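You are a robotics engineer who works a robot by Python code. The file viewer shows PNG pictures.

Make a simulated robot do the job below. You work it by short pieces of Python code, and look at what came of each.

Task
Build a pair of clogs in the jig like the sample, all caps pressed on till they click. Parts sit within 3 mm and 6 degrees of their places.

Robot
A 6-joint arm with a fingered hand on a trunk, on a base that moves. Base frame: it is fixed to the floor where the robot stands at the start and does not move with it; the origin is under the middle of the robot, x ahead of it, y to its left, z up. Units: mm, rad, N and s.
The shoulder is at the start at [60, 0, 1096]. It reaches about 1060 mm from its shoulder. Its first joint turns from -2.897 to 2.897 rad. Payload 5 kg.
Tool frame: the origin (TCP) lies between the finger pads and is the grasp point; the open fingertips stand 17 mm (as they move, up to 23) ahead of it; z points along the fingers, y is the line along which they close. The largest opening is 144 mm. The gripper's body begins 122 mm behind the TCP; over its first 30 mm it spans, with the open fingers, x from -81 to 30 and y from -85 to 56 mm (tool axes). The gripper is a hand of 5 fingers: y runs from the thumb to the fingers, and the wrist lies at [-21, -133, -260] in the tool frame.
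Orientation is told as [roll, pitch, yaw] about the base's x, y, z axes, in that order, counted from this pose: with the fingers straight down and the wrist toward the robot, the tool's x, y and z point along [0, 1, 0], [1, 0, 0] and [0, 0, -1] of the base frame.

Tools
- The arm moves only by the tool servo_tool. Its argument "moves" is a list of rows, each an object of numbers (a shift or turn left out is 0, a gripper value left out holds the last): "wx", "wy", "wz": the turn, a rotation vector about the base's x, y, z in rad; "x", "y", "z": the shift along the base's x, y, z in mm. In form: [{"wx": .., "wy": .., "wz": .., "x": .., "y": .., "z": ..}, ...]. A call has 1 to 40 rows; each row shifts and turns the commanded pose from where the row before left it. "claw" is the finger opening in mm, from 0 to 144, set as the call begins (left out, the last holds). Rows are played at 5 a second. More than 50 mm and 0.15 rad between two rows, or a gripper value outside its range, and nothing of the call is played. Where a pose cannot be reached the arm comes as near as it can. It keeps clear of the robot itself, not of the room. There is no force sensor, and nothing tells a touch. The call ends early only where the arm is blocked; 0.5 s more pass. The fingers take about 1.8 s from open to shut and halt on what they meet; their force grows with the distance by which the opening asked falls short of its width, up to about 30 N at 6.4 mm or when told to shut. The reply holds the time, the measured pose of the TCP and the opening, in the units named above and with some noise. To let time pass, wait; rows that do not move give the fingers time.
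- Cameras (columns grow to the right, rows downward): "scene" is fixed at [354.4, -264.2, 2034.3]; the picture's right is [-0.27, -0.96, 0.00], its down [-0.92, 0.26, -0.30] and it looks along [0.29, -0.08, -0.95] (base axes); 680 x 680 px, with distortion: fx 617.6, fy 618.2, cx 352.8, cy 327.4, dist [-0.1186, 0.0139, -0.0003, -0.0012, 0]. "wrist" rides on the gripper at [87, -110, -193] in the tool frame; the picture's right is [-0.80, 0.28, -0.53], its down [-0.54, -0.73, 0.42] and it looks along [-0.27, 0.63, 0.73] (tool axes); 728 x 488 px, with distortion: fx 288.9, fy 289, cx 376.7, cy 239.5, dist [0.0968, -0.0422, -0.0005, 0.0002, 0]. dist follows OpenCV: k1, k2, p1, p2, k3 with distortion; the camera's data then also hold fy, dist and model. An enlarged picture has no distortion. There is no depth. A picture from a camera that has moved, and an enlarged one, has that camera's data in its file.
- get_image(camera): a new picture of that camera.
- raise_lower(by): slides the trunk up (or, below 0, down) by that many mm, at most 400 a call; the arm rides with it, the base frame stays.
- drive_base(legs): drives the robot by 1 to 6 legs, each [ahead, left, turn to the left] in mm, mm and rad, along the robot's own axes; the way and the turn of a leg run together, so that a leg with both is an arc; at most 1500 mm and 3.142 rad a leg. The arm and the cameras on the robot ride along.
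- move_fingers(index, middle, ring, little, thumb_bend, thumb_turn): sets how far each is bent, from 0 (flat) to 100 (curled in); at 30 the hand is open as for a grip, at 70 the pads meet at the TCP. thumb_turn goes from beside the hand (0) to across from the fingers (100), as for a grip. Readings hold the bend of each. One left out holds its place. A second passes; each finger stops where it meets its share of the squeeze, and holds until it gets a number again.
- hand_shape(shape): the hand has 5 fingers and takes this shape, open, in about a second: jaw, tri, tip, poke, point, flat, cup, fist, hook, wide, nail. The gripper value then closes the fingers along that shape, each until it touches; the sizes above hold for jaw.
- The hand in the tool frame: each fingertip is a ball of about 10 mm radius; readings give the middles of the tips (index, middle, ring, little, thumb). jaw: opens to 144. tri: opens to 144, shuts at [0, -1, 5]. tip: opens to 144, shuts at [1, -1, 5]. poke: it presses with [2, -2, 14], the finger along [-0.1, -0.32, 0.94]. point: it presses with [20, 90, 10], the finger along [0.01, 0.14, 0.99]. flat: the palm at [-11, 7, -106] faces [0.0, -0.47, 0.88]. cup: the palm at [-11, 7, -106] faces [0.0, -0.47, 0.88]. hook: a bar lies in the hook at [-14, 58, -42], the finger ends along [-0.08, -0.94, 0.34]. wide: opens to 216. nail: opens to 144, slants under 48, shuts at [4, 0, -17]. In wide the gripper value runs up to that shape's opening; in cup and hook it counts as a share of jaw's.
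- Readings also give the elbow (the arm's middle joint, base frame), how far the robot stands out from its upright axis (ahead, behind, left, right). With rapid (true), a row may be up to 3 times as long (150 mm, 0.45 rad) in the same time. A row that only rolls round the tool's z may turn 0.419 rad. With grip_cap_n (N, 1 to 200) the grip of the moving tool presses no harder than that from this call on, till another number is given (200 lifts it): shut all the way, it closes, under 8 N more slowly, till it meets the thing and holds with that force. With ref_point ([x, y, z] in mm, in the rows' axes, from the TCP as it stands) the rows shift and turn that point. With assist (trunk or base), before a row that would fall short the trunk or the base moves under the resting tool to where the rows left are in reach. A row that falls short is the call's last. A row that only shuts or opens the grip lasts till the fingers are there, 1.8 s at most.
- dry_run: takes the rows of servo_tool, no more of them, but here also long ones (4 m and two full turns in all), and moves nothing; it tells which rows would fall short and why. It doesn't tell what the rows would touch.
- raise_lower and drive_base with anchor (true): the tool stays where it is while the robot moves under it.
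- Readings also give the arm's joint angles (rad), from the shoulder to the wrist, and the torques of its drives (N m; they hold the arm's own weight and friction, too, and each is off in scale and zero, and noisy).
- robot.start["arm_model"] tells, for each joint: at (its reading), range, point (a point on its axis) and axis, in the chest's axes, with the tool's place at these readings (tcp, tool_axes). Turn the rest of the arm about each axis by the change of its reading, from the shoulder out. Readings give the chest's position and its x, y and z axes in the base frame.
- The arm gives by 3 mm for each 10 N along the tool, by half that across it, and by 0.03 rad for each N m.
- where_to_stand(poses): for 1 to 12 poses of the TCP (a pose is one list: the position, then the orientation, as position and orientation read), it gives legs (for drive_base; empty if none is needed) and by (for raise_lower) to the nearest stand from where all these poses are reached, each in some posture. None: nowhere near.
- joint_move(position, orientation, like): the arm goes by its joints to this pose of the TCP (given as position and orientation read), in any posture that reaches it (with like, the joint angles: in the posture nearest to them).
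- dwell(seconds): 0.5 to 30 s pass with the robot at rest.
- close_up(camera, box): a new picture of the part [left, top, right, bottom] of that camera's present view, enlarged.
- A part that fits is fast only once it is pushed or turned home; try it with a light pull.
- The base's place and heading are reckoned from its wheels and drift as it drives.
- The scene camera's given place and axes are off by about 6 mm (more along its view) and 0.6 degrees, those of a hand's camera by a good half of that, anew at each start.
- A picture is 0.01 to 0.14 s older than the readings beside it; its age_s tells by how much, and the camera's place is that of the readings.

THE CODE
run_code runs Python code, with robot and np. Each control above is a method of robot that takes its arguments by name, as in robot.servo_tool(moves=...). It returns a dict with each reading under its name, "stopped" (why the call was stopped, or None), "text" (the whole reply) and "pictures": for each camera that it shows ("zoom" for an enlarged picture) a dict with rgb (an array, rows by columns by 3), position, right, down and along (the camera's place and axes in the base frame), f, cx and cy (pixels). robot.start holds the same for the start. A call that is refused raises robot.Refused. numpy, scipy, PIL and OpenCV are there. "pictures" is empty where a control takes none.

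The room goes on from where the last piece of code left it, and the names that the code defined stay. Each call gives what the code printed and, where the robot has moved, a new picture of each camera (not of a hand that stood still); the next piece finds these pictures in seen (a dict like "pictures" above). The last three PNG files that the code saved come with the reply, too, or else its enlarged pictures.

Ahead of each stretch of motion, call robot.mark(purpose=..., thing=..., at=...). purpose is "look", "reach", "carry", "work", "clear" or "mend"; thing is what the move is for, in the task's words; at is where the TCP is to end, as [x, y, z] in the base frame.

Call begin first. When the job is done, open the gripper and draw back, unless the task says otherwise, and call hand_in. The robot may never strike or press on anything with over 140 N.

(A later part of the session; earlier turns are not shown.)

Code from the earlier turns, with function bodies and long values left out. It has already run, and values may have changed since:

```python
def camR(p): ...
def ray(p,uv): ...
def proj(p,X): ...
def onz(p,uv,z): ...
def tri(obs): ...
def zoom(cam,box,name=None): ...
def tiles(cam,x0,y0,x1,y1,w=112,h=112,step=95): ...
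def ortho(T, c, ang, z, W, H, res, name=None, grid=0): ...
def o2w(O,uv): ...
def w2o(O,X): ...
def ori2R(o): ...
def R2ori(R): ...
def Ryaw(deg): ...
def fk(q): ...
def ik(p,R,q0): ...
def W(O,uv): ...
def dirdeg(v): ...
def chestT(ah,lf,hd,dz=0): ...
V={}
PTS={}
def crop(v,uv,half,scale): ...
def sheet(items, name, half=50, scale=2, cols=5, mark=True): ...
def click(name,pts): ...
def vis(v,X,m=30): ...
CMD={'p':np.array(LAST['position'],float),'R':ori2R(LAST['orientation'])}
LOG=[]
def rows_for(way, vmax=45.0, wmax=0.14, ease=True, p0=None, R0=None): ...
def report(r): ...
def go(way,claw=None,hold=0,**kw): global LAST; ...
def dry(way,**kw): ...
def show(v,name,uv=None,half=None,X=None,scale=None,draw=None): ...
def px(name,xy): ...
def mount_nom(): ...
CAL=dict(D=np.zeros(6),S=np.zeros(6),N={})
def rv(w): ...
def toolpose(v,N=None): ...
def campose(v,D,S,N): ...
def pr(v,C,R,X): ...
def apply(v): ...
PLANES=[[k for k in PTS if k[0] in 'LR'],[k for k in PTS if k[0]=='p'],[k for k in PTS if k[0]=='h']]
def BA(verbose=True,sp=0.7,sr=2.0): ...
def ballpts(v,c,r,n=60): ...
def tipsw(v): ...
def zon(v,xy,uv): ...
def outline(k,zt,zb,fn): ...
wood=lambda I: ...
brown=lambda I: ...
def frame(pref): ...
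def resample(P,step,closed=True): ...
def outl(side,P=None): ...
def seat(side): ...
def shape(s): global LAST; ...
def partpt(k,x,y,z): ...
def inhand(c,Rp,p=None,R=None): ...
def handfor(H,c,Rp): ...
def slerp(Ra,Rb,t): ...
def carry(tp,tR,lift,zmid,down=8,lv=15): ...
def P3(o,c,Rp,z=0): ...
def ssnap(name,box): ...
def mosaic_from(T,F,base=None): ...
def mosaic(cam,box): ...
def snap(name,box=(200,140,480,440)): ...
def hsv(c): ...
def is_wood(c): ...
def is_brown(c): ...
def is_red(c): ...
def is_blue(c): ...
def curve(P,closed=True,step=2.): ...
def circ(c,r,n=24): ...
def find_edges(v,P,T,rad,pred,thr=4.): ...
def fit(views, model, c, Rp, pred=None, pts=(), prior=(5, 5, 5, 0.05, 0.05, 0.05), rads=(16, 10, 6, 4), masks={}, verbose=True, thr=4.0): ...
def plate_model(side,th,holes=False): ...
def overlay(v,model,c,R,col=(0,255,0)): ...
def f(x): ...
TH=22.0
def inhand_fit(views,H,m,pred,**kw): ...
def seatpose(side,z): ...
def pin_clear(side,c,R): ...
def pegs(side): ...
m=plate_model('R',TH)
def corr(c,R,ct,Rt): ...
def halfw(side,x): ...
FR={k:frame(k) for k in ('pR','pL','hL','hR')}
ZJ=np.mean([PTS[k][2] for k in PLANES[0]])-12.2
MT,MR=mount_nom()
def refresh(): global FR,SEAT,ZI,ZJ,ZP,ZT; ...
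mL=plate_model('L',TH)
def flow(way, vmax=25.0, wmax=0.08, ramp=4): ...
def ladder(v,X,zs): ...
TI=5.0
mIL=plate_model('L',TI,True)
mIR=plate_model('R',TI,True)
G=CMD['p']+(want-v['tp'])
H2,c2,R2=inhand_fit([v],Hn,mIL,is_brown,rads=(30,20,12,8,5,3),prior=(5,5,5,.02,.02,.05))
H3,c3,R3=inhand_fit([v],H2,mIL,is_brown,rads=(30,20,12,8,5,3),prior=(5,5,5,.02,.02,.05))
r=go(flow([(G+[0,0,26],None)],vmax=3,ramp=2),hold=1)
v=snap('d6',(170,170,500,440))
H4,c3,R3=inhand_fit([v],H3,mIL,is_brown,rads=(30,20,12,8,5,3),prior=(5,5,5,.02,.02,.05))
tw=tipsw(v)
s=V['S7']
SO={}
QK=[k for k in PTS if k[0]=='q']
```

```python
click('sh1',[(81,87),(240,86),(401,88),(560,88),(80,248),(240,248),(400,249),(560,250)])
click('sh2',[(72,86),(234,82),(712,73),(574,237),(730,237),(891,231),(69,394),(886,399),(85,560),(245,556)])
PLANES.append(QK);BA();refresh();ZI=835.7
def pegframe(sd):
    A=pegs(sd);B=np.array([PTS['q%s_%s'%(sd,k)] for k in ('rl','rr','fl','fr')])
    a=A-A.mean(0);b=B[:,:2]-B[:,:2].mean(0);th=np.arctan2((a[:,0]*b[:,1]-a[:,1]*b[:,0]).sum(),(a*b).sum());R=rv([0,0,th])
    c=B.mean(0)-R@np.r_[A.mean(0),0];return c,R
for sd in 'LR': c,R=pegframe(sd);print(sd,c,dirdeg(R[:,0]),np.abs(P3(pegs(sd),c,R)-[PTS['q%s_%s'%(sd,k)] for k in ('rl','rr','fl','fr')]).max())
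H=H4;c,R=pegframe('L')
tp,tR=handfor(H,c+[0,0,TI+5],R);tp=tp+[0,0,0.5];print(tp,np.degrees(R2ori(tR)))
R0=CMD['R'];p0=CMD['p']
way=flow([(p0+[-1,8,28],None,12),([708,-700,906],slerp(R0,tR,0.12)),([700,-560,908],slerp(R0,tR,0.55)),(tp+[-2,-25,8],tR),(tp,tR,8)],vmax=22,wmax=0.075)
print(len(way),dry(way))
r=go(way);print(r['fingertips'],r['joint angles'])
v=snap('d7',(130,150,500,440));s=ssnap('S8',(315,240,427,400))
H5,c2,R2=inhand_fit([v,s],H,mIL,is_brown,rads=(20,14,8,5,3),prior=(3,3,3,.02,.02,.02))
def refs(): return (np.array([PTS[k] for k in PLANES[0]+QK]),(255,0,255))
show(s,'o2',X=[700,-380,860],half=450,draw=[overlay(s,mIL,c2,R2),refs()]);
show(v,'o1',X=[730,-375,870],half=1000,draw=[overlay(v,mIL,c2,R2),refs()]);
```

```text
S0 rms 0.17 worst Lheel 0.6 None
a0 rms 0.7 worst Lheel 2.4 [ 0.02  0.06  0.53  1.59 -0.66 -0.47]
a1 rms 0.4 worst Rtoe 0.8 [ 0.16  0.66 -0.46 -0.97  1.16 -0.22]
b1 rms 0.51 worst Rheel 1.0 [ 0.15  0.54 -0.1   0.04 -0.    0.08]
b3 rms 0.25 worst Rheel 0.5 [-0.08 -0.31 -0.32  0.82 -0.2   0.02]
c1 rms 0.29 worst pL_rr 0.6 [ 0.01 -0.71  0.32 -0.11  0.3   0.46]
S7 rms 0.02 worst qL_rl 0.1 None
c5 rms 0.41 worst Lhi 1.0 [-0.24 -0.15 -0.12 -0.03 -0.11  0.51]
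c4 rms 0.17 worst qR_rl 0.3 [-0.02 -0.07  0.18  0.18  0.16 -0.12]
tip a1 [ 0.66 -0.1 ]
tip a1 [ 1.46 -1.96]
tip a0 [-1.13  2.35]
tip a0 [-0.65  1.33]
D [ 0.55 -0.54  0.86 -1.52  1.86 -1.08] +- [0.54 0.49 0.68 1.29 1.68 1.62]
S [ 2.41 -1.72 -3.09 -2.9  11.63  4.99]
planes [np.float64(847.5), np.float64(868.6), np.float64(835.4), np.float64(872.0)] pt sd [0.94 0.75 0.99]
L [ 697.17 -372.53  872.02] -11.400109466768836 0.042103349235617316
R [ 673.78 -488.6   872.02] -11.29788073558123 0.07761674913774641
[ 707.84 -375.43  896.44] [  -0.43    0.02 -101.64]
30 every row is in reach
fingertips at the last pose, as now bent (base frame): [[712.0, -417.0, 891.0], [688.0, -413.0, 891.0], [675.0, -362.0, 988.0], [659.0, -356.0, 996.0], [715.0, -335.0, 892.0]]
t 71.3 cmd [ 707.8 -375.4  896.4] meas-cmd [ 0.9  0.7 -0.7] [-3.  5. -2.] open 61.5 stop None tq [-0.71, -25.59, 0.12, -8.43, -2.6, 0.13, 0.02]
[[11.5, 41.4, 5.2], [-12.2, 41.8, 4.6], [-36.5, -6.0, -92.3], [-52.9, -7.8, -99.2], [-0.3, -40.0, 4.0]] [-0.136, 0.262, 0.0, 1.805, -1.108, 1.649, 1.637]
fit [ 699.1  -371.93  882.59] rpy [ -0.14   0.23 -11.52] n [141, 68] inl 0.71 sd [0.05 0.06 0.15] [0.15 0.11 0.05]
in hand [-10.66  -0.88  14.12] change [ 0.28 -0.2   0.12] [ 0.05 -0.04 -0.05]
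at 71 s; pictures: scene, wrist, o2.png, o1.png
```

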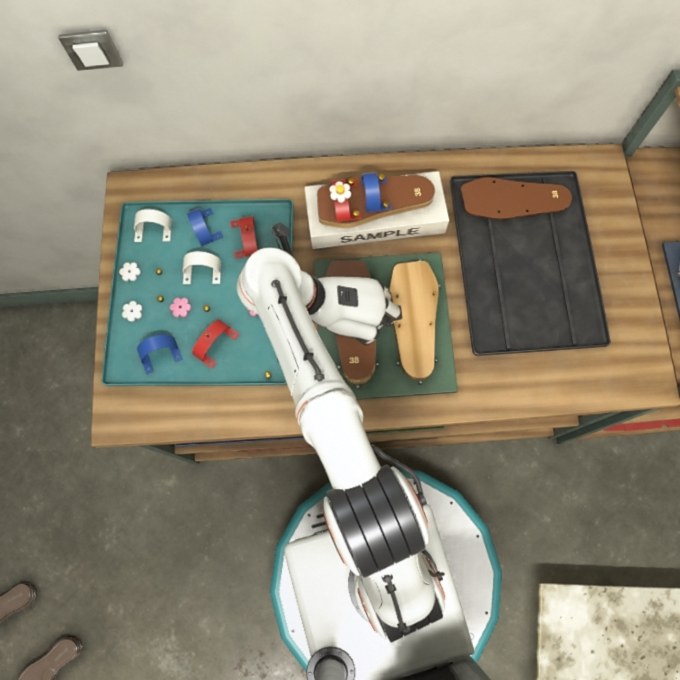

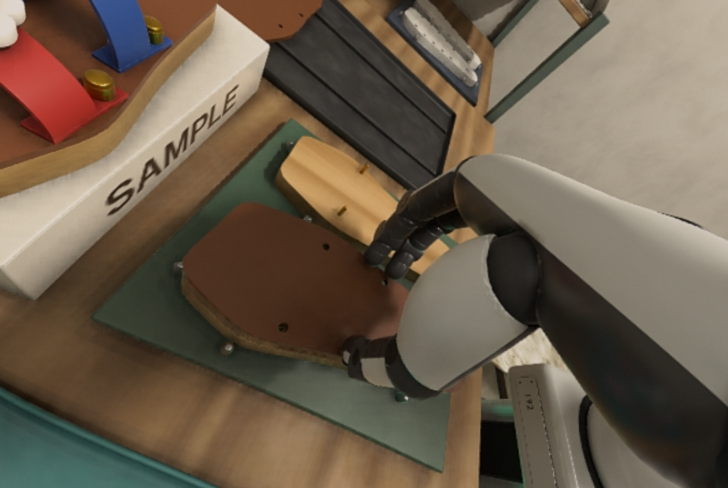

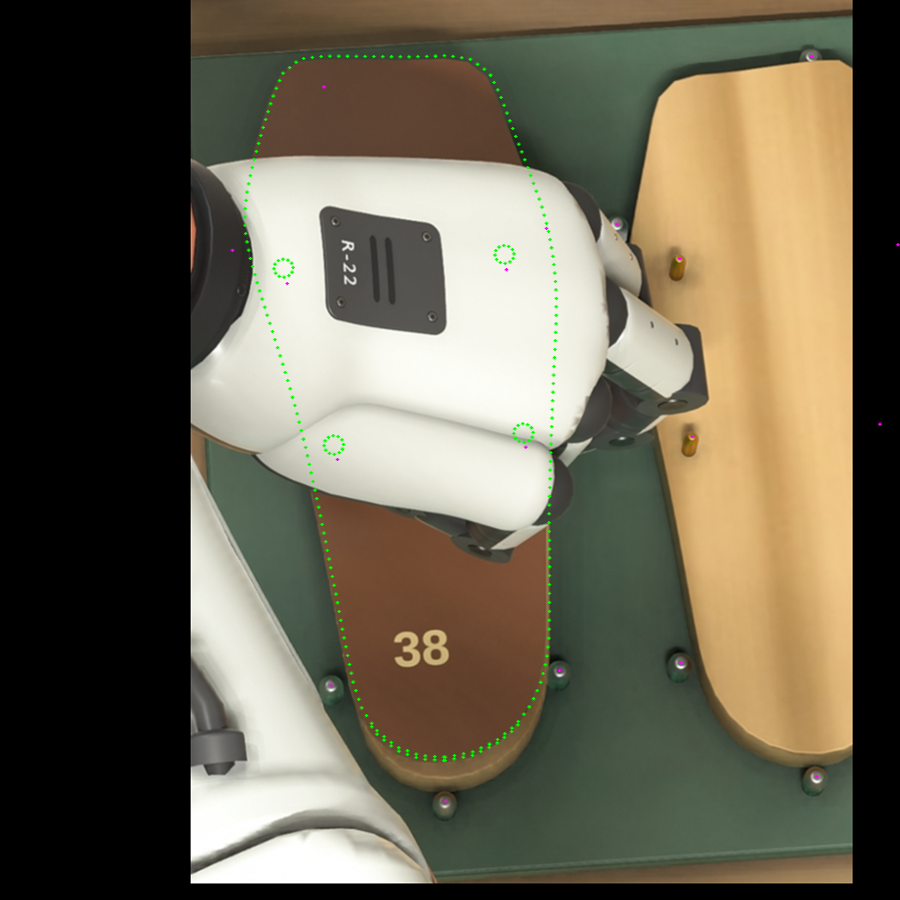

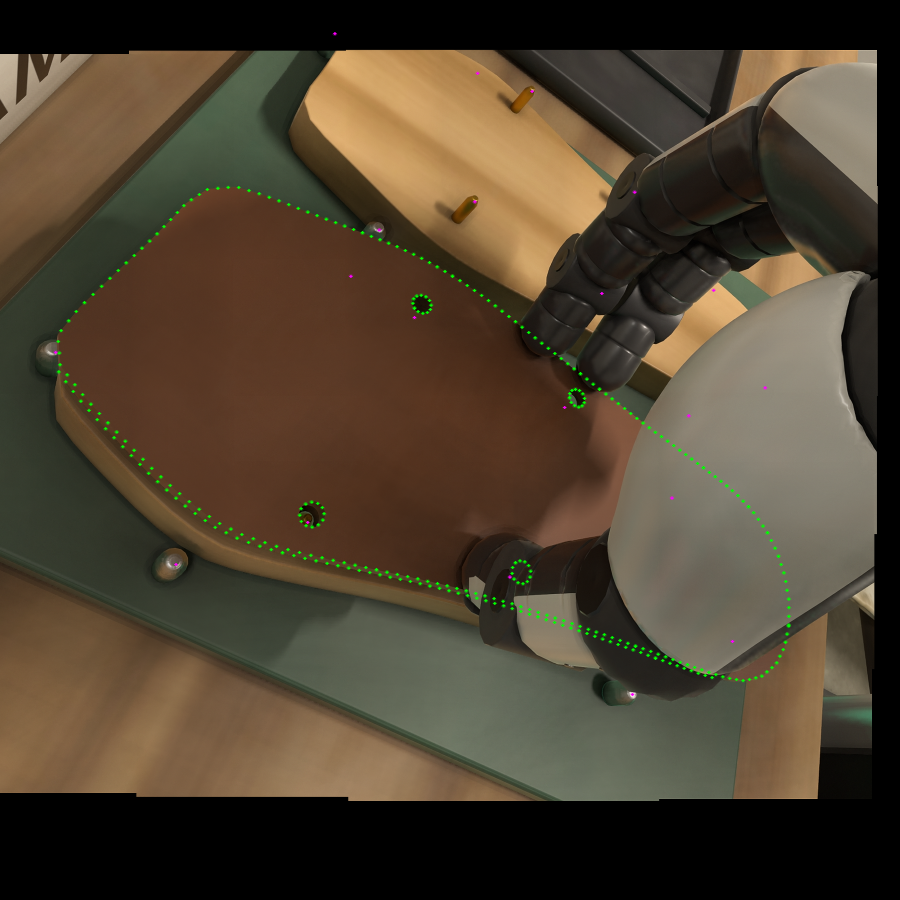

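```python
sheet([('d7',k) for k in ('Ltoe','Lbo','Lho','Rbi','qL_fl','qR_fl','qR_fr')],'sh2',half=40,scale=2,cols=7)
```

```text
at 71 s; pictures: sh2.png
```

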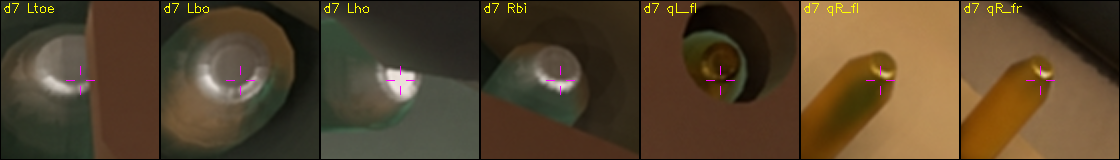

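```python
click('sh2',[(68,60),(234,66),(560,65),(716,62),(882,65),(1041,66)])
BA(verbose=False);print(CAL['D'],CAL['N']['d7'],v['tp']-v['cp'])
H5,c2,R2=inhand_fit([v,s],H5,mIL,is_brown,rads=(8,5,3),prior=(3,3,3,.02,.02,.02))
c,R=pegframe('L');print('peg errors',((P3(pegs('L'),c,R)-c2)@R2)[:,:2]-pegs('L'))
tp,tR=corr(c2,R2,c,R);print(tp-CMD['p'],np.degrees(R2ori(tR)))
# tp: insole top level with the peg tips
r=go([(tp+[0,0,7.5],tR),(tp+[0,0,-3],None,2.1)])
v=snap('d8',(200,170,420,400))
H6,c3,R3=inhand_fit([v],H5,mIL,is_brown,rads=(12,8,5,3),prior=(3,3,3,.02,.02,.02))
show(v,'o1',X=[730,-375,870],half=600,draw=[overlay(v,mIL,c3,R3),refs()]);
```

```text
[ 0.44 -0.6   0.91 -1.72  1.95 -0.73] [-0.35  0.35 -0.86  0.35  0.46  0.22] [ 1.32  0.81 -0.7 ]
fit [ 698.57 -370.84  883.01] rpy [  0.58   0.36 -11.65] n [127, 134] inl 0.78 sd [0.05 0.06 0.2 ] [0.15 0.09 0.04]
in hand [-11.    -1.57  12.85] change [-0.33 -0.69 -1.27] [ 0.71 -0.09  0.14]
peg errors [[-0.82 -2.16]
 [-0.61 -2.15]
 [-0.87 -1.94]
 [-0.61 -1.93]]
[ -1.22  -1.66 -10.73] [  -0.07   -0.56 -101.45]
t 73.0 cmd [ 706.6 -377.1  882.7] meas-cmd [ 1.8  1.2 -1.7] [-3.  1.  4.] open 61.3 stop None tq [-0.39, -26.75, 0.23, -8.08, -2.85, 0.25, 0.01]
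fit [ 696.61 -374.27  866.59] rpy [ -0.57  -0.15 -10.97] n [124] inl 0.9 sd [0.08 0.16 0.36] [0.22 0.16 0.11]
in hand [-10.79  -1.08  14.17] change [0.21 0.49 1.32] [-0.63  0.18 -0.18]
at 73 s; pictures: scene, wrist, o1.png
```

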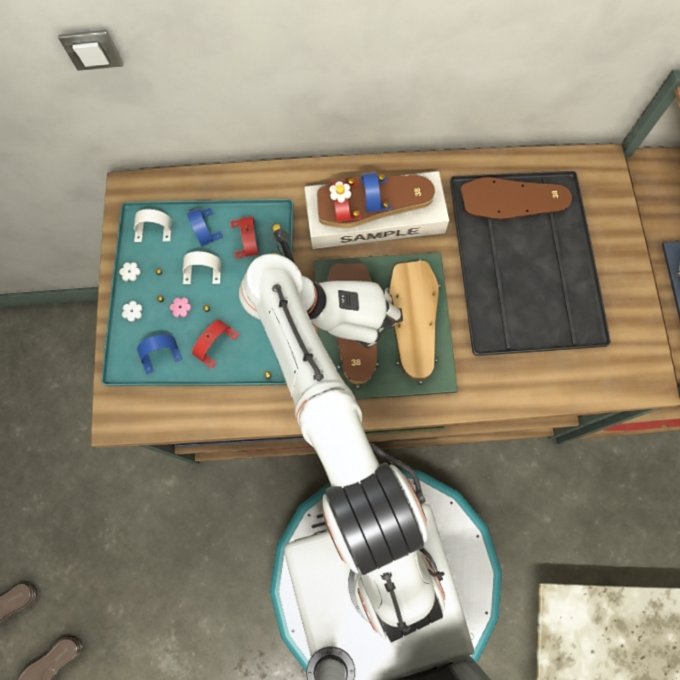

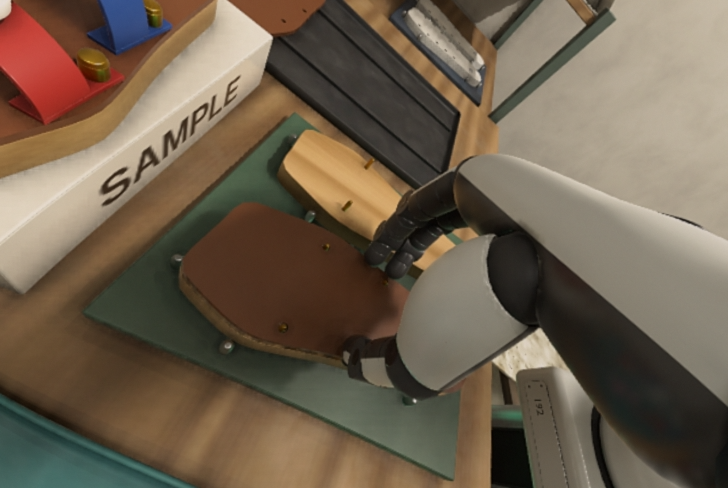

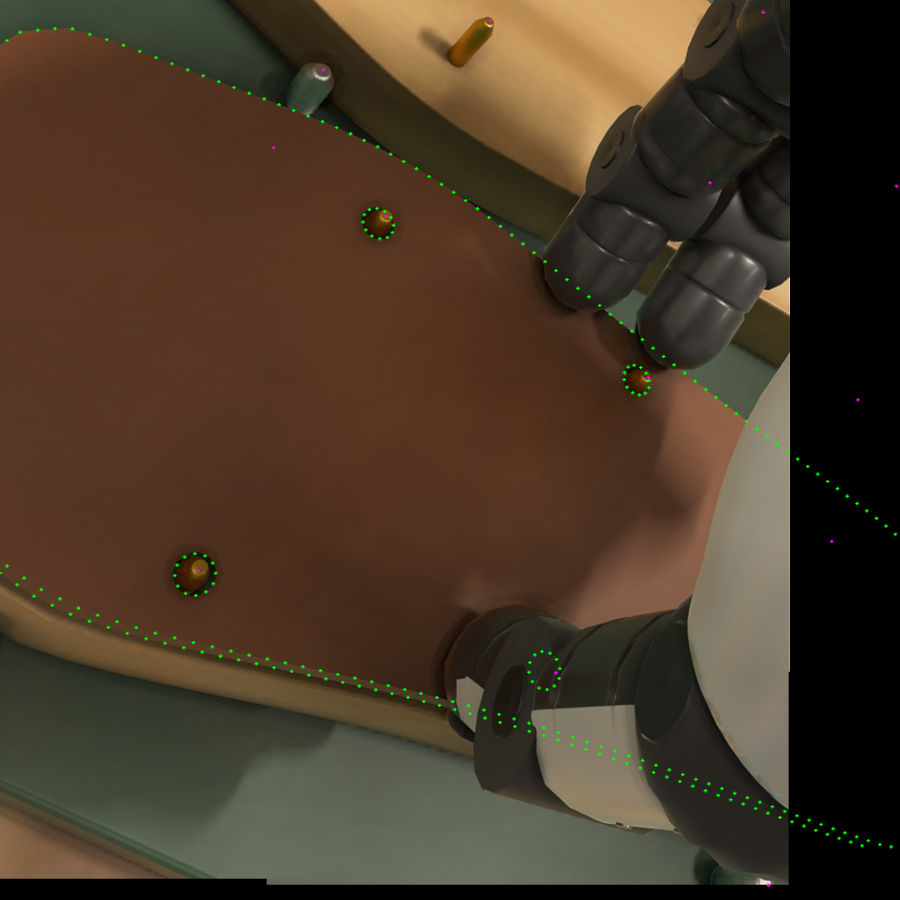

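```python
r=go([(CMD['p']+[0,0,-7.5],None,2.5)])
assert not r['stopped'] and LOG[-1][3][2]<2.5
robot.mark(purpose='clear',thing='left insole',at=(CMD['p']+[0,0,35]).tolist())
r=go([],claw=92,hold=2)
c,a=FR['hR'];gx=20
yr=halfw('R',gx)[0];yl=(halfw('R',gx-12)[1]+halfw('R',gx+12)[1])/2;print(yl,yr)
gR=Ryaw(np.degrees(a)-90)@rv([np.radians(-0.8),0,0])
G=partpt('hR',gx,(yl+yr)/2,842.);print(G)
p0,R0=CMD['p'],CMD['R']
way=flow([(p0+[0,0,24],None,12),(p0+[5,-50,42],slerp(R0,gR,0.12)),(G+[-70,110,62],slerp(R0,gR,0.85)),(G+[0,0,22],gR,30)],vmax=45,wmax=0.13,ramp=2)
print(len(way),dry(way+[(G-[0,0,3],None)]))
```

```text
t 73.9 cmd [ 706.6 -377.1  875.2] meas-cmd [-0.4 -0.2  1.1] [-1.  3.  3.] open 61.3 stop None tq [-0.72, -24.46, -0.15, -7.05, -2.41, 0.28, -0.12]
t 75.3 cmd [ 706.6 -377.1  875.2] meas-cmd [ 0.1 -0.1 -0.1] [-3.  1.  2.] open 91.4 stop None tq [-1.13, -25.88, 0.28, -7.97, -2.74, 0.15, -0.01]
-44.670347509092124 42.904491217940475
[ 901.14 -795.59  842.  ]
20 every row is in reach
fingertips at the last pose, as now bent (base frame): [[959.0, -793.0, 833.0], [954.0, -818.0, 834.0], [884.0, -827.0, 917.0], [879.0, -843.0, 926.0], [845.0, -783.0, 834.0]]
at 75 s; pictures: scene, wrist
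```

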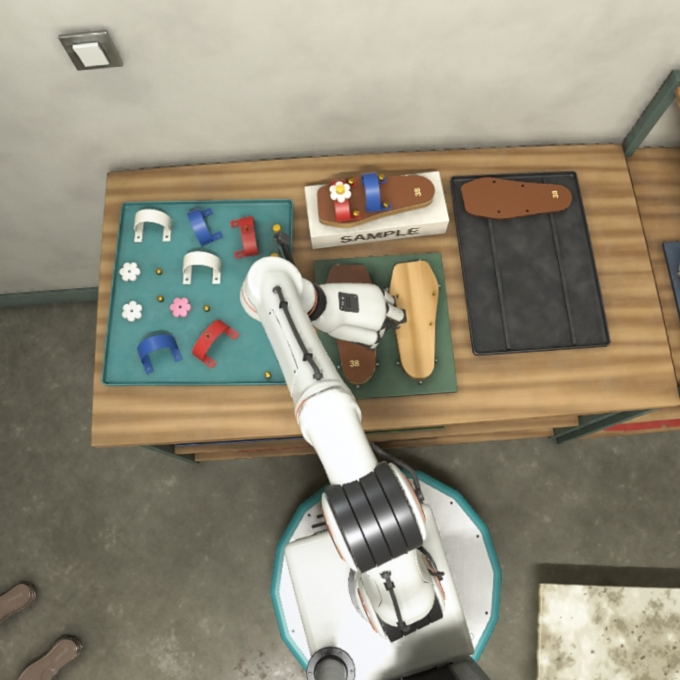

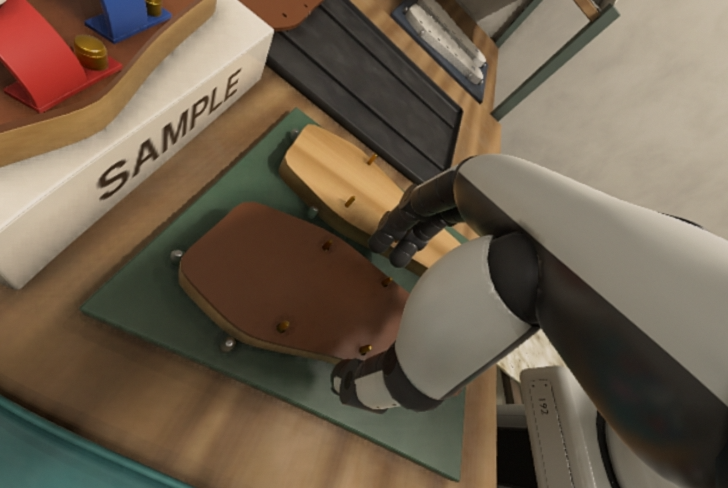

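```python
gx=24;gy=-1.0
gR=Ryaw(np.degrees(a)-90-7)@rv([np.radians(-0.8),0,0])
G=partpt('hR',gx,gy,848.5);print(G)
way=flow([(p0+[0,0,24],None,12),(p0+[5,-50,42],slerp(R0,gR,0.12)),(G+[-70,110,55],slerp(R0,gR,0.85)),(G+[0,0,17],gR,30)],vmax=45,wmax=0.13,ramp=2)
r=go(way[:3])
robot.mark(purpose='reach',thing='right insole',at=G.tolist())
r=go(way[3:],claw=76);print(r['fingertips'],r['joint angles'])
v=snap('e1',(170,170,480,440));s=ssnap('S9',(315,240,427,400))
ci,Ri=fit([v],mIR,[c[0],c[1],ZI],rv([0,0,a]),is_brown,rads=(20,12,8,5,3),prior=(3,3,1,.003,.003,.02))
show(v,'o1',X=ci+[10,30,0],half=800,draw=[overlay(v,mIR,ci,Ri),(P3(np.array([[x,y] for x in range(-20,120,10) for y in (-55,-60,-65)]),ci,Ri),(255,0,255))]);
cl,Rl=fit([s],mIL,*(lambda c,R:(c-[0,0,11.3],R))(*pegframe('L')),is_brown,rads=(8,5,3),prior=(2,2,.01,.0001,.0001,.02))
show(s,'o2',X=[700,-380,860],half=450,draw=[overlay(s,mIL,cl,Rl),refs()]);
```

```text
[ 902.05 -791.69  848.5 ]
t 76.5 cmd [ 706.8 -379.7  902.5] meas-cmd [-0.  -0.1  0.7] [-2.  2.  2.] open 91.3 stop None tq [-2.4, -25.55, 0.55, -8.22, -2.68, 0.24, 0.09]
t 80.7 cmd [ 902.1 -791.7  865.5] meas-cmd [ 1.  -0.5  0.3] [-4. -4. -5.] open 75.7 stop None tq [-2.86, -43.08, -0.1, -11.17, 1.27, -1.07, 0.18]
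[[13.2, 47.5, 6.0], [-12.0, 47.9, 4.9], [-34.7, -9.6, -78.3], [-51.8, -12.0, -87.6], [-0.8, -48.8, 3.5]] [0.695, 0.909, 0.0, 0.874, 0.091, 0.874, -0.757]
fit [ 894.88 -816.06  836.24] rpy [-0.15  0.   78.63] n [187] inl 0.96 sd [0.11 0.06 0.22] [0.11 0.12 0.07]
fit [ 697.5  -371.68  860.89] rpy [ -0.    -0.   -11.94] n [259] inl 0.85 sd [0.05 0.04 0.01] [0.01 0.01 0.03]
at 81 s; pictures: scene, wrist, o1.png, o2.png
```

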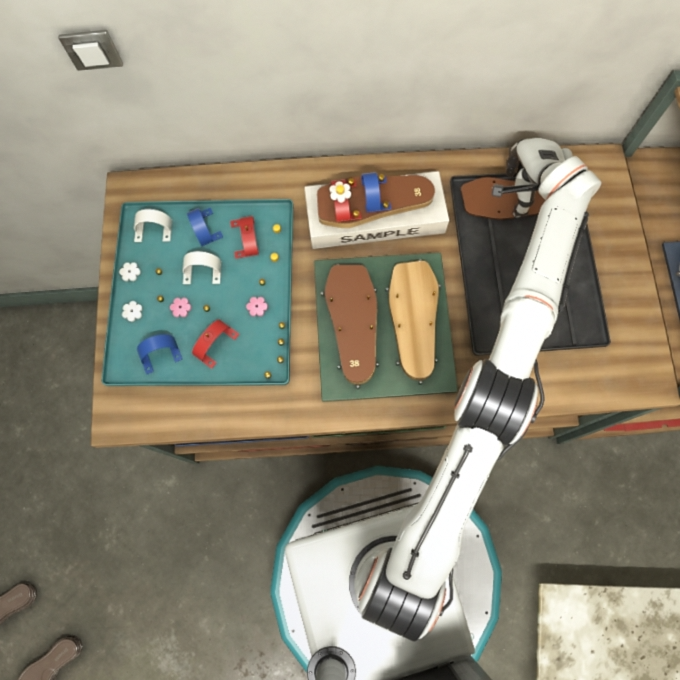

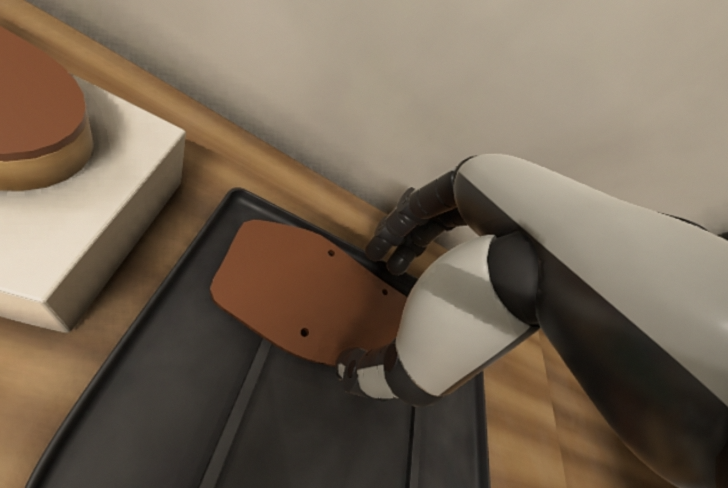

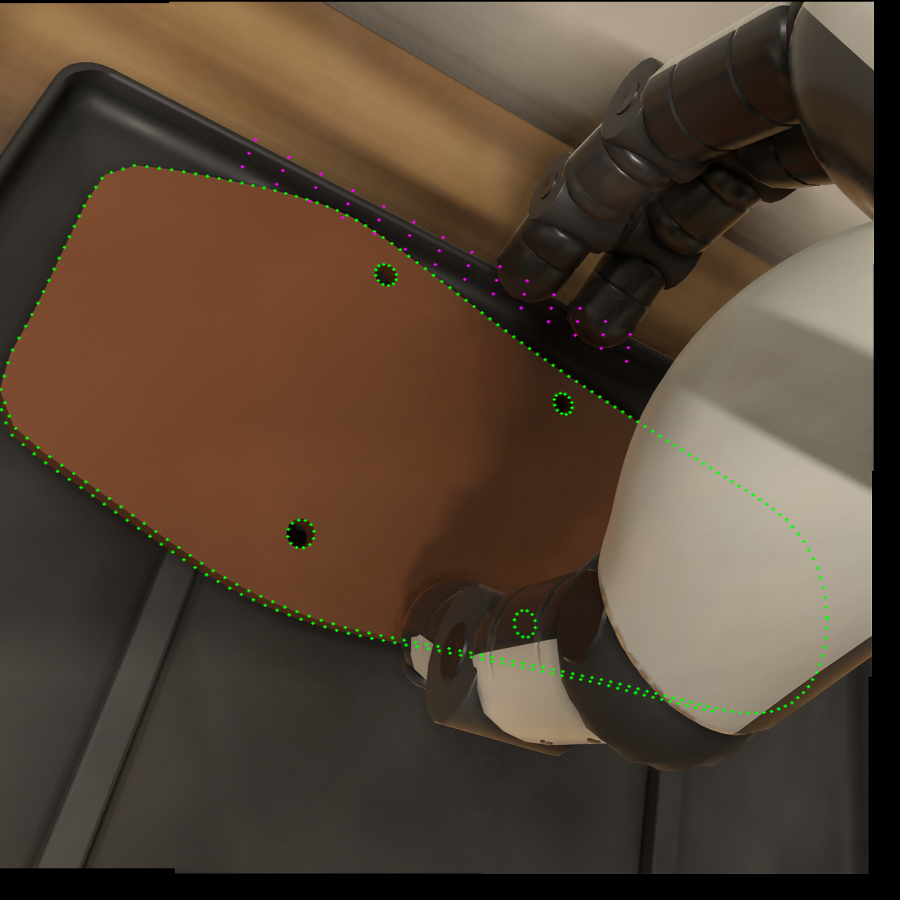

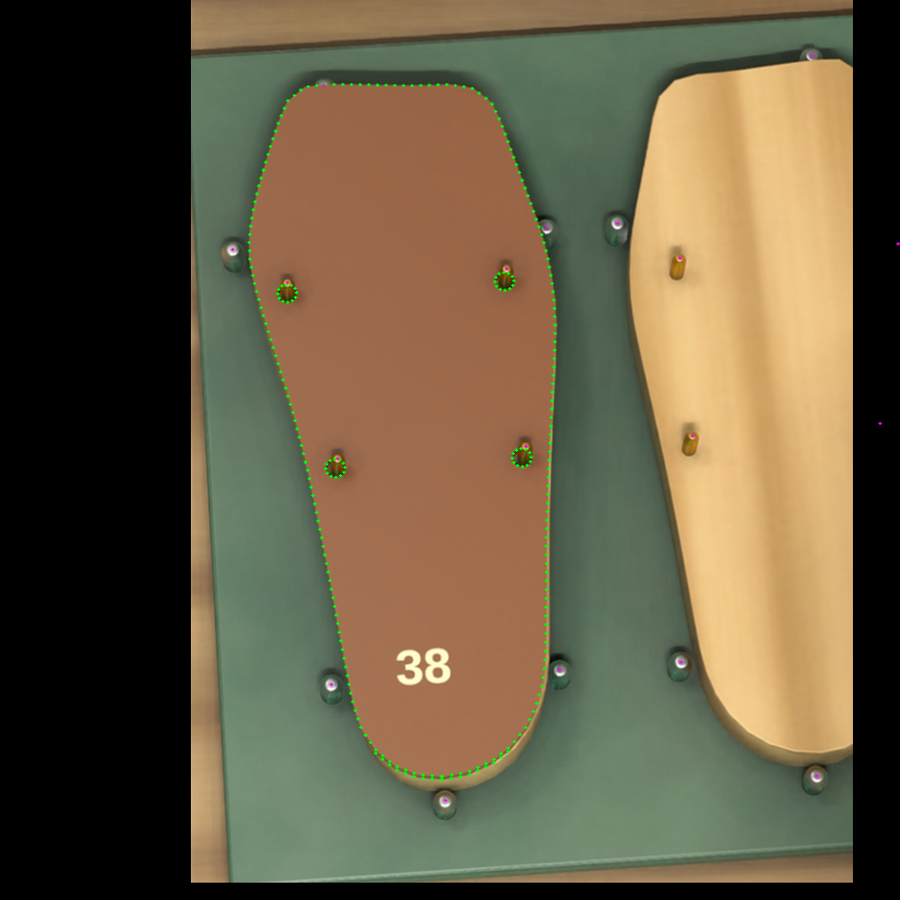

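```python
want=ci+Ri@[gx,gy,0];want[2]=ci[2]+12.4
G=CMD['p']+(want-v['tp']);print(G,v['tp']-v['cp'])
r=go([(G+[0,0,4],None,8),(G,None,2)]);print(r['fingertips'])
r=go([],claw=0,grip_cap_n=20,hold=6);print(r['fingertips'])
Hn=inhand(ci,Ri,want+[0,0,1.5],v['tR'])
robot.mark(purpose='carry',thing='right insole',at=[697.,-494.,876.])
r=go(flow([(G+[0,0,14],None)],vmax=2.2,ramp=1));print(r['fingertips'])
v=snap('e2',(170,170,500,440))
H2,c2,R2=inhand_fit([v],Hn,mIR,is_brown,rads=(30,20,12,8,5,3),prior=(5,5,5,.02,.02,.05))
tw=tipsw(v);print('tips in part',((tw-c2)@R2)[[0,1,4]])
show(v,'o1',X=c2+[0,30,0],half=900,draw=[overlay(v,mIR,c2,R2)]);
```

```text
[ 900.63 -792.71  848.61] [-0.04 -0.02  0.03]
t 82.5 cmd [ 900.6 -792.7  848.6] meas-cmd [0.9 0.2 1.2] [-2.  1. -5.] open 76.3 stop None tq [-0.72, -40.2, 0.83, -10.8, 1.01, -0.97, 0.08]
[[13.2, 47.5, 6.0], [-12.0, 47.9, 4.9], [-34.7, -9.6, -78.3], [-51.8, -12.0, -87.6], [-0.2, -48.2, 5.3]]
t 84.4 cmd [ 900.6 -792.7  848.6] meas-cmd [-0.3  0.8  1.8] [-4.  1. -5.] open 65.8 stop None tq [-2.22, -39.18, 0.64, -10.35, 1.23, -0.81, 0.02]
[[13.1, 43.3, 5.3], [-12.7, 45.9, 5.9], [-34.7, -9.6, -78.3], [-51.8, -12.0, -87.6], [-0.5, -41.9, 4.4]]
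t 86.3 cmd [ 900.6 -792.7  862.6] meas-cmd [-0.3  0.9 -0.3] [-3. -3. -6.] open 63.9 stop None tq [-1.56, -43.61, 0.32, -11.24, 1.49, -1.13, 0.11]
[[13.2, 44.4, 7.0], [-12.3, 44.5, 6.4], [-34.2, -6.2, -92.8], [-52.0, -8.6, -100.4], [-0.5, -41.9, 4.4]]
fit [ 895.91 -815.3   846.91] rpy [-0.65 -0.17 79.3 ] n [173] inl 0.97 sd [0.07 0.05 0.17] [0.12 0.14 0.06]
in hand [-24.11   2.94  14.6 ] change [-0.22  1.11  0.58] [-0.51  0.15 -0.69]
tips in part [[ 31.21 -46.22   7.62]
 [  5.95 -42.76   8.38]
 [ 29.7   41.16   9.78]]
at 86 s; pictures: scene, wrist, o1.png
```

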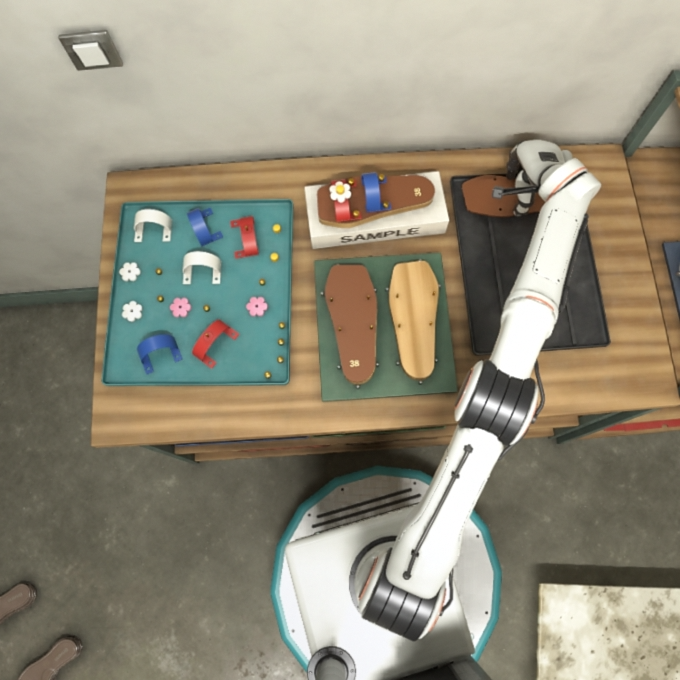

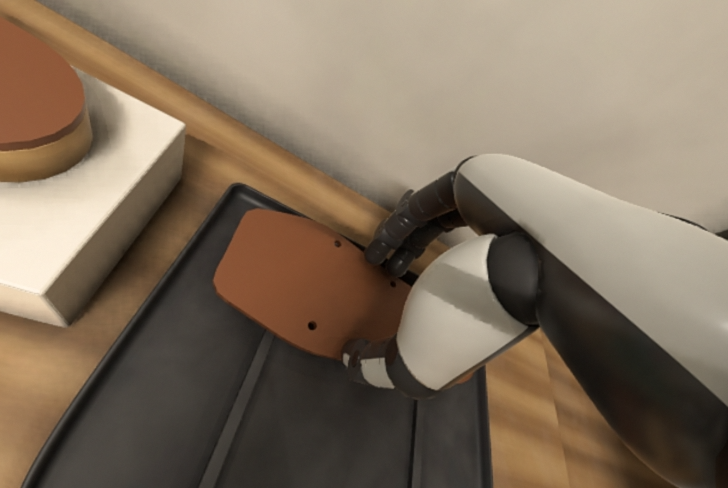

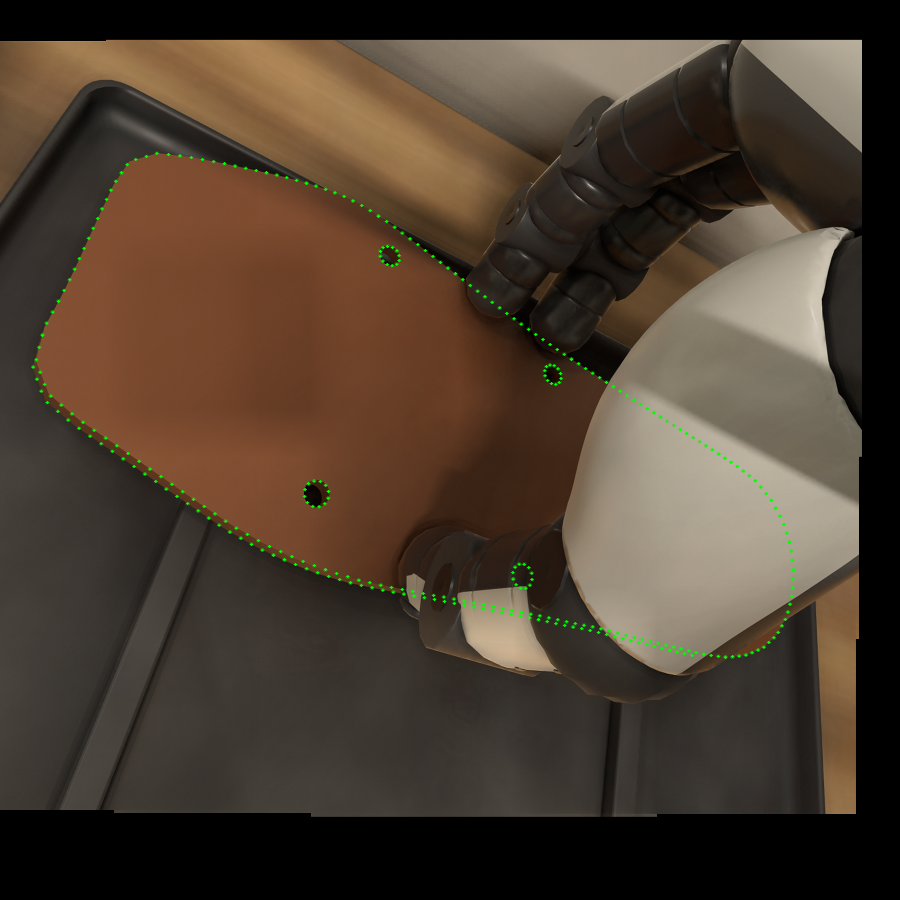

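```python
def undepth(H,k=0.0055):
    # wrist-only fits of the flat parts come out 0.55 % too far from the camera
    cam=MT+CAL['D'][:3];return (H[0]+(cam-H[0])*k,H[1])
H=undepth(H2);c,R=pegframe('R')
tp,tR=handfor(H,c+[0,0,TI+5],R);tp=tp+[-0.7,-0.5,0.5];print(tp,np.degrees(R2ori(tR)))
R0=CMD['R'];p0=CMD['p']
way=flow([(p0+[-25,3,18],None,14),([770,-740,905],slerp(R0,tR,0.12)),([705,-620,906],slerp(R0,tR,0.6)),(tp+[0,-22,8],tR),(tp,tR,8)],vmax=22,wmax=0.075)
print(len(way),dry(way))
r=go(way);print(r['fingertips'],r['joint angles'])
v=snap('e3',(130,150,500,440));s=ssnap('S10',(353,240,465,400))
H5,c2,R2=inhand_fit([v,s],H,mIR,is_brown,rads=(20,14,8,5,3),prior=(3,3,3,.02,.02,.02))
show(v,'o1',X=[710,-490,870],half=1000,draw=[overlay(v,mIR,c2,R2),refs()]);
sheet([('e3',k) for k in PLANES[0]+QK if vis(v,PTS[k])],'sh2',half=40,scale=2,cols=7)
```

```text
[ 696.24 -494.81  896.  ] [  -0.35   -0.35 -109.34]
32 every row is in reach
fingertips at the last pose, as now bent (base frame): [[693.0, -540.0, 890.0], [670.0, -533.0, 890.0], [667.0, -475.0, 989.0], [651.0, -469.0, 996.0], [710.0, -454.0, 891.0]]
t 93.9 cmd [ 696.2 -494.8  896. ] meas-cmd [ 0.8  0.4 -0.9] [-1.  2. -1.] open 63.8 stop None tq [-2.16, -26.29, -0.06, -8.8, -2.87, 0.01, 0.0]
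[[12.7, 42.9, 6.1], [-12.3, 44.5, 6.4], [-34.2, -6.2, -92.8], [-52.0, -8.6, -100.4], [-0.5, -41.9, 4.4]] [0.099, 0.271, 0.0, 1.798, -1.117, 1.58, 1.592]
fit [ 674.29 -489.1   880.05] rpy [ -1.12  -0.23 -11.43] n [113, 146] inl 0.77 sd [0.06 0.06 0.18] [0.16 0.11 0.05]
in hand [-24.02   3.58  16.72] change [-0.53  1.26  3.26] [-1.08  0.48 -0.04]
at 94 s; pictures: scene, wrist, o1.png, sh2.png
```

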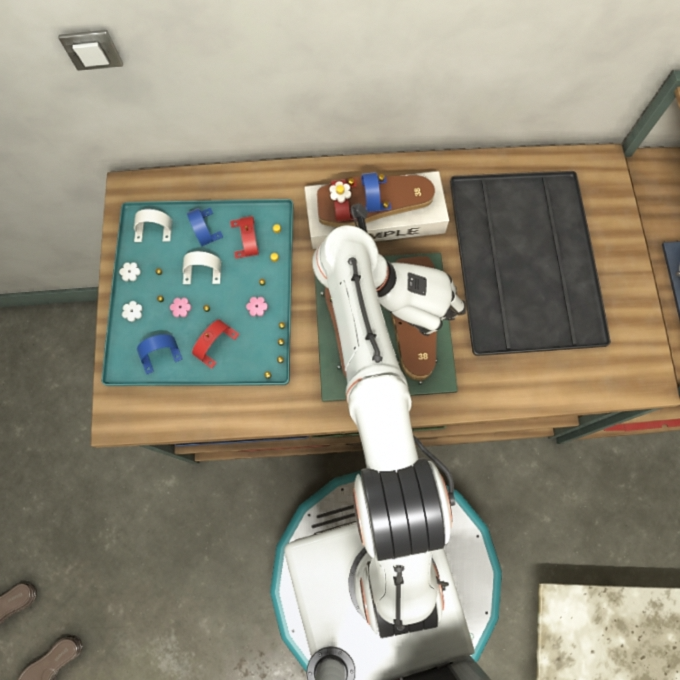

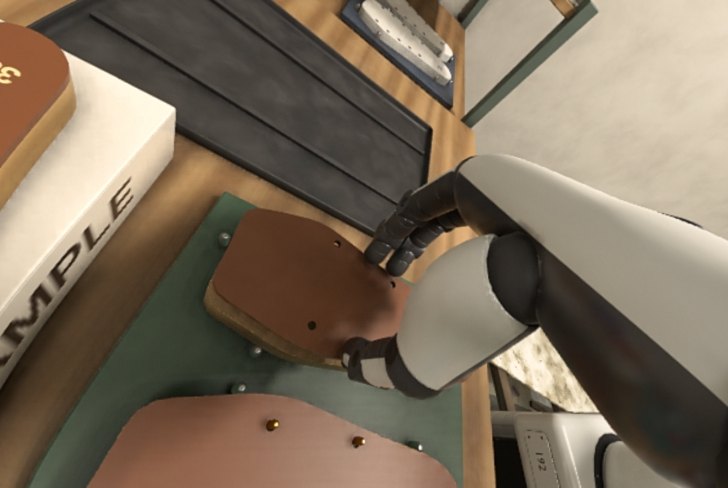

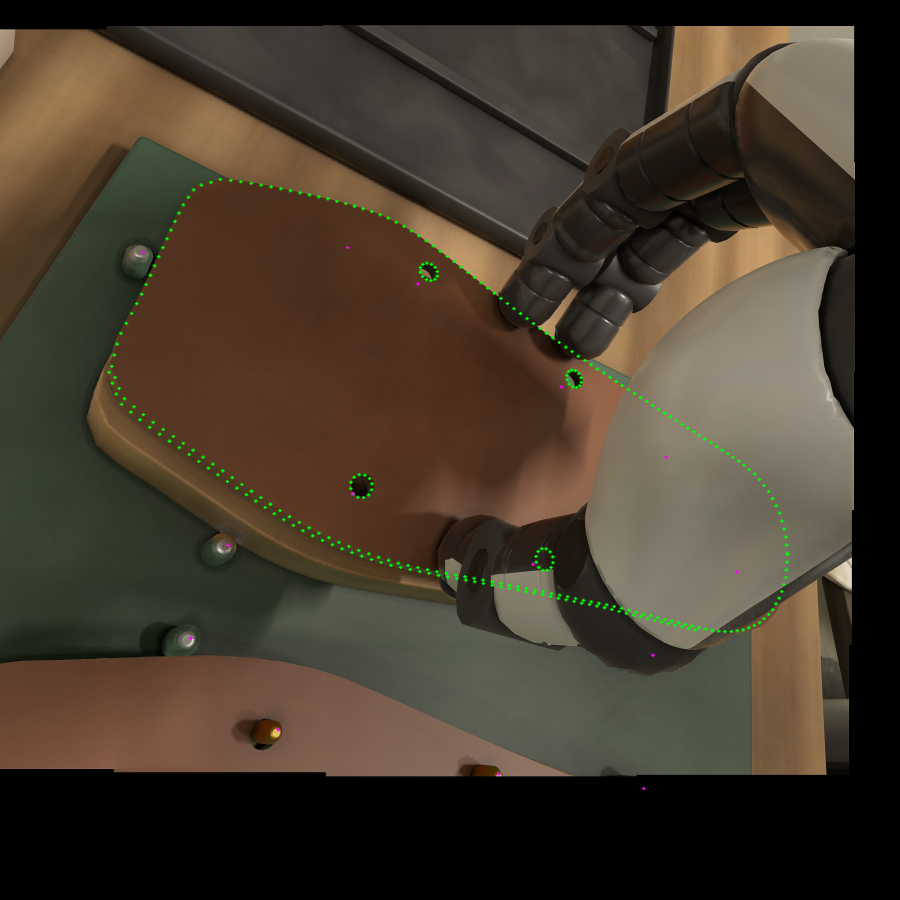

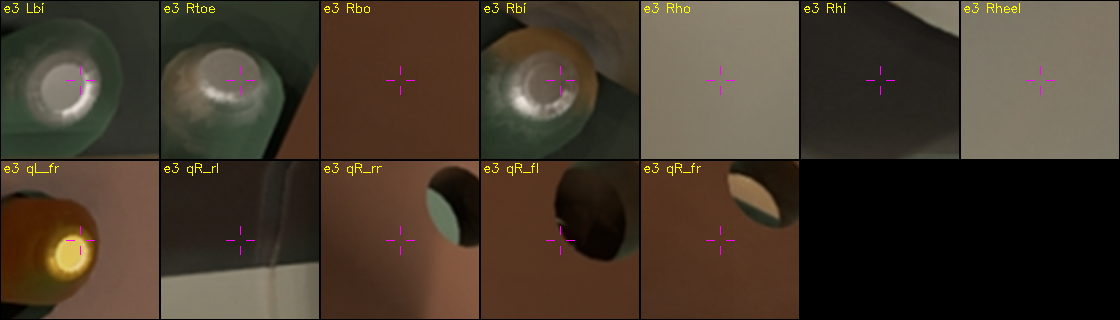

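```python
click('sh2',[(64,88),(230,69),(545,80),(72,253)])
BA(verbose=False);print(CAL['D'],CAL['N']['e3'],v['tp']-v['cp'])
H5,c2,R2=inhand_fit([v,s],H,mIR,is_brown,rads=(12,8,5,3),prior=(3,3,3,.02,.02,.02))
c,R=pegframe('R');print('peg errors',((P3(pegs('R'),c,R)-c2)@R2)[:,:2]-pegs('R'))
tp,tR=corr(c2,R2,c,R);print(tp-CMD['p'],np.degrees(R2ori(tR)))
show(s,'o2',X=[680,-490,860],half=450,draw=[overlay(s,mIR,c2,R2),refs()]);
```

```text
[ 0.4  -0.5   1.14 -1.86  1.5  -1.08] [-0.52 -0.26 -1.13  0.39  1.3   0.71] [ 1.53  0.86 -0.57]
fit [ 674.09 -488.86  880.66] rpy [  0.06  -0.19 -11.44] n [123, 166] inl 0.87 sd [0.04 0.05 0.12] [0.12 0.08 0.04]
in hand [-23.88   3.    15.01] change [-0.39  0.68  1.55] [ 0.1   0.36 -0.  ]
peg errors [[-0.16  0.18]
 [-0.01  0.18]
 [-0.16  0.33]
 [ 0.02  0.33]]
[ 0.05  0.25 -8.55] [  -0.53   -0.44 -109.21]
at 94 s; pictures: o2.png
```

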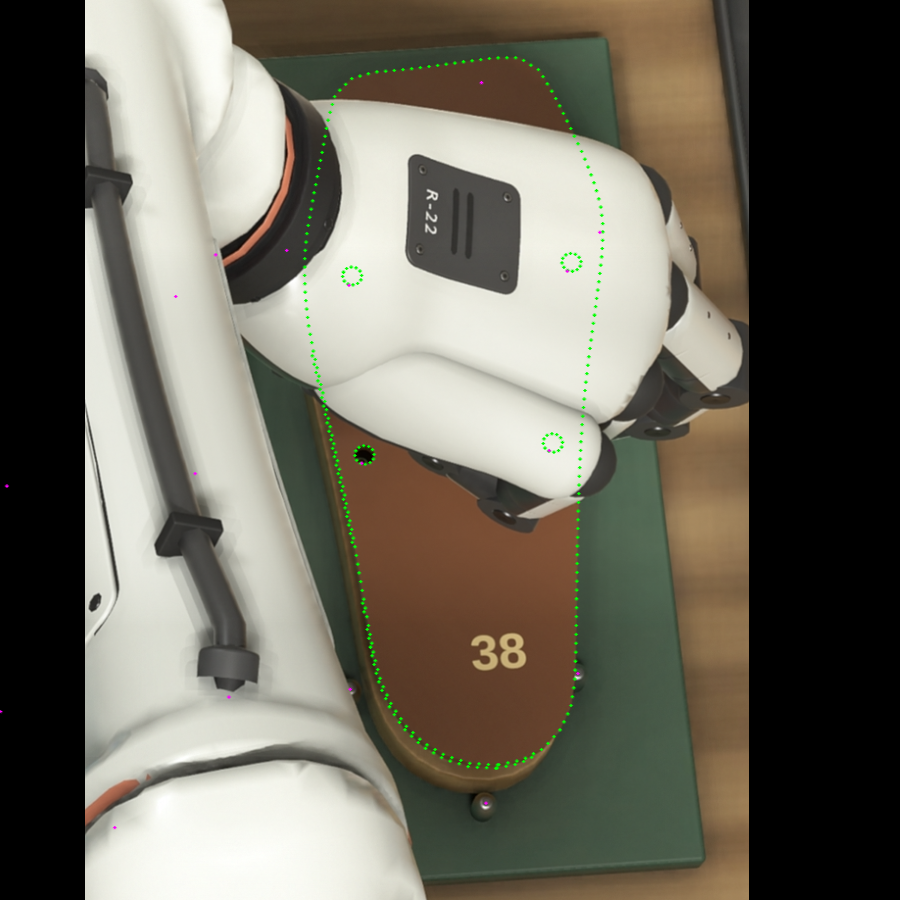

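```python
r=go([(tp+[0,0,-11.2],tR,2.2)])
v=snap('e4',(200,170,420,400))
H6,c3,R3=inhand_fit([v],H5,mIR,is_brown,rads=(12,8,5,3),prior=(3,3,3,.02,.02,.02))
if LOG[-1][3][2]<2.5 and c3[2]<863:
    robot.mark(purpose='clear',thing='right insole',at=(CMD['p']+[0,0,35]).tolist())
    r=go([],claw=88,hold=2)
show(v,'o1',X=[710,-490,865],half=600,draw=[overlay(v,mIR,c3,R3),refs()]);
```

```text
t 96.0 cmd [ 696.3 -494.6  876.3] meas-cmd [ 0.8  0.7 -0.3] [-3. -0. -3.] open 63.8 stop None tq [-1.75, -26.51, 0.5, -8.22, -2.65, 0.21, 0.13]
fit [ 674.95 -489.11  860.48] rpy [ -0.23   0.09 -11.59] n [122] inl 0.96 sd [0.07 0.15 0.32] [0.18 0.16 0.1 ]
in hand [-23.91   2.9   15.11] change [-0.03 -0.11  0.1 ] [-0.21 -0.22  0.09]
t 97.1 cmd [ 696.3 -494.6  876.3] meas-cmd [ 0.   0.6 -1.3] [-1. -1. -3.] open 88.8 stop None tq [-1.52, -26.53, 0.34, -8.45, -2.75, 0.23, 0.16]
at 97 s; pictures: scene, wrist, o1.png
```

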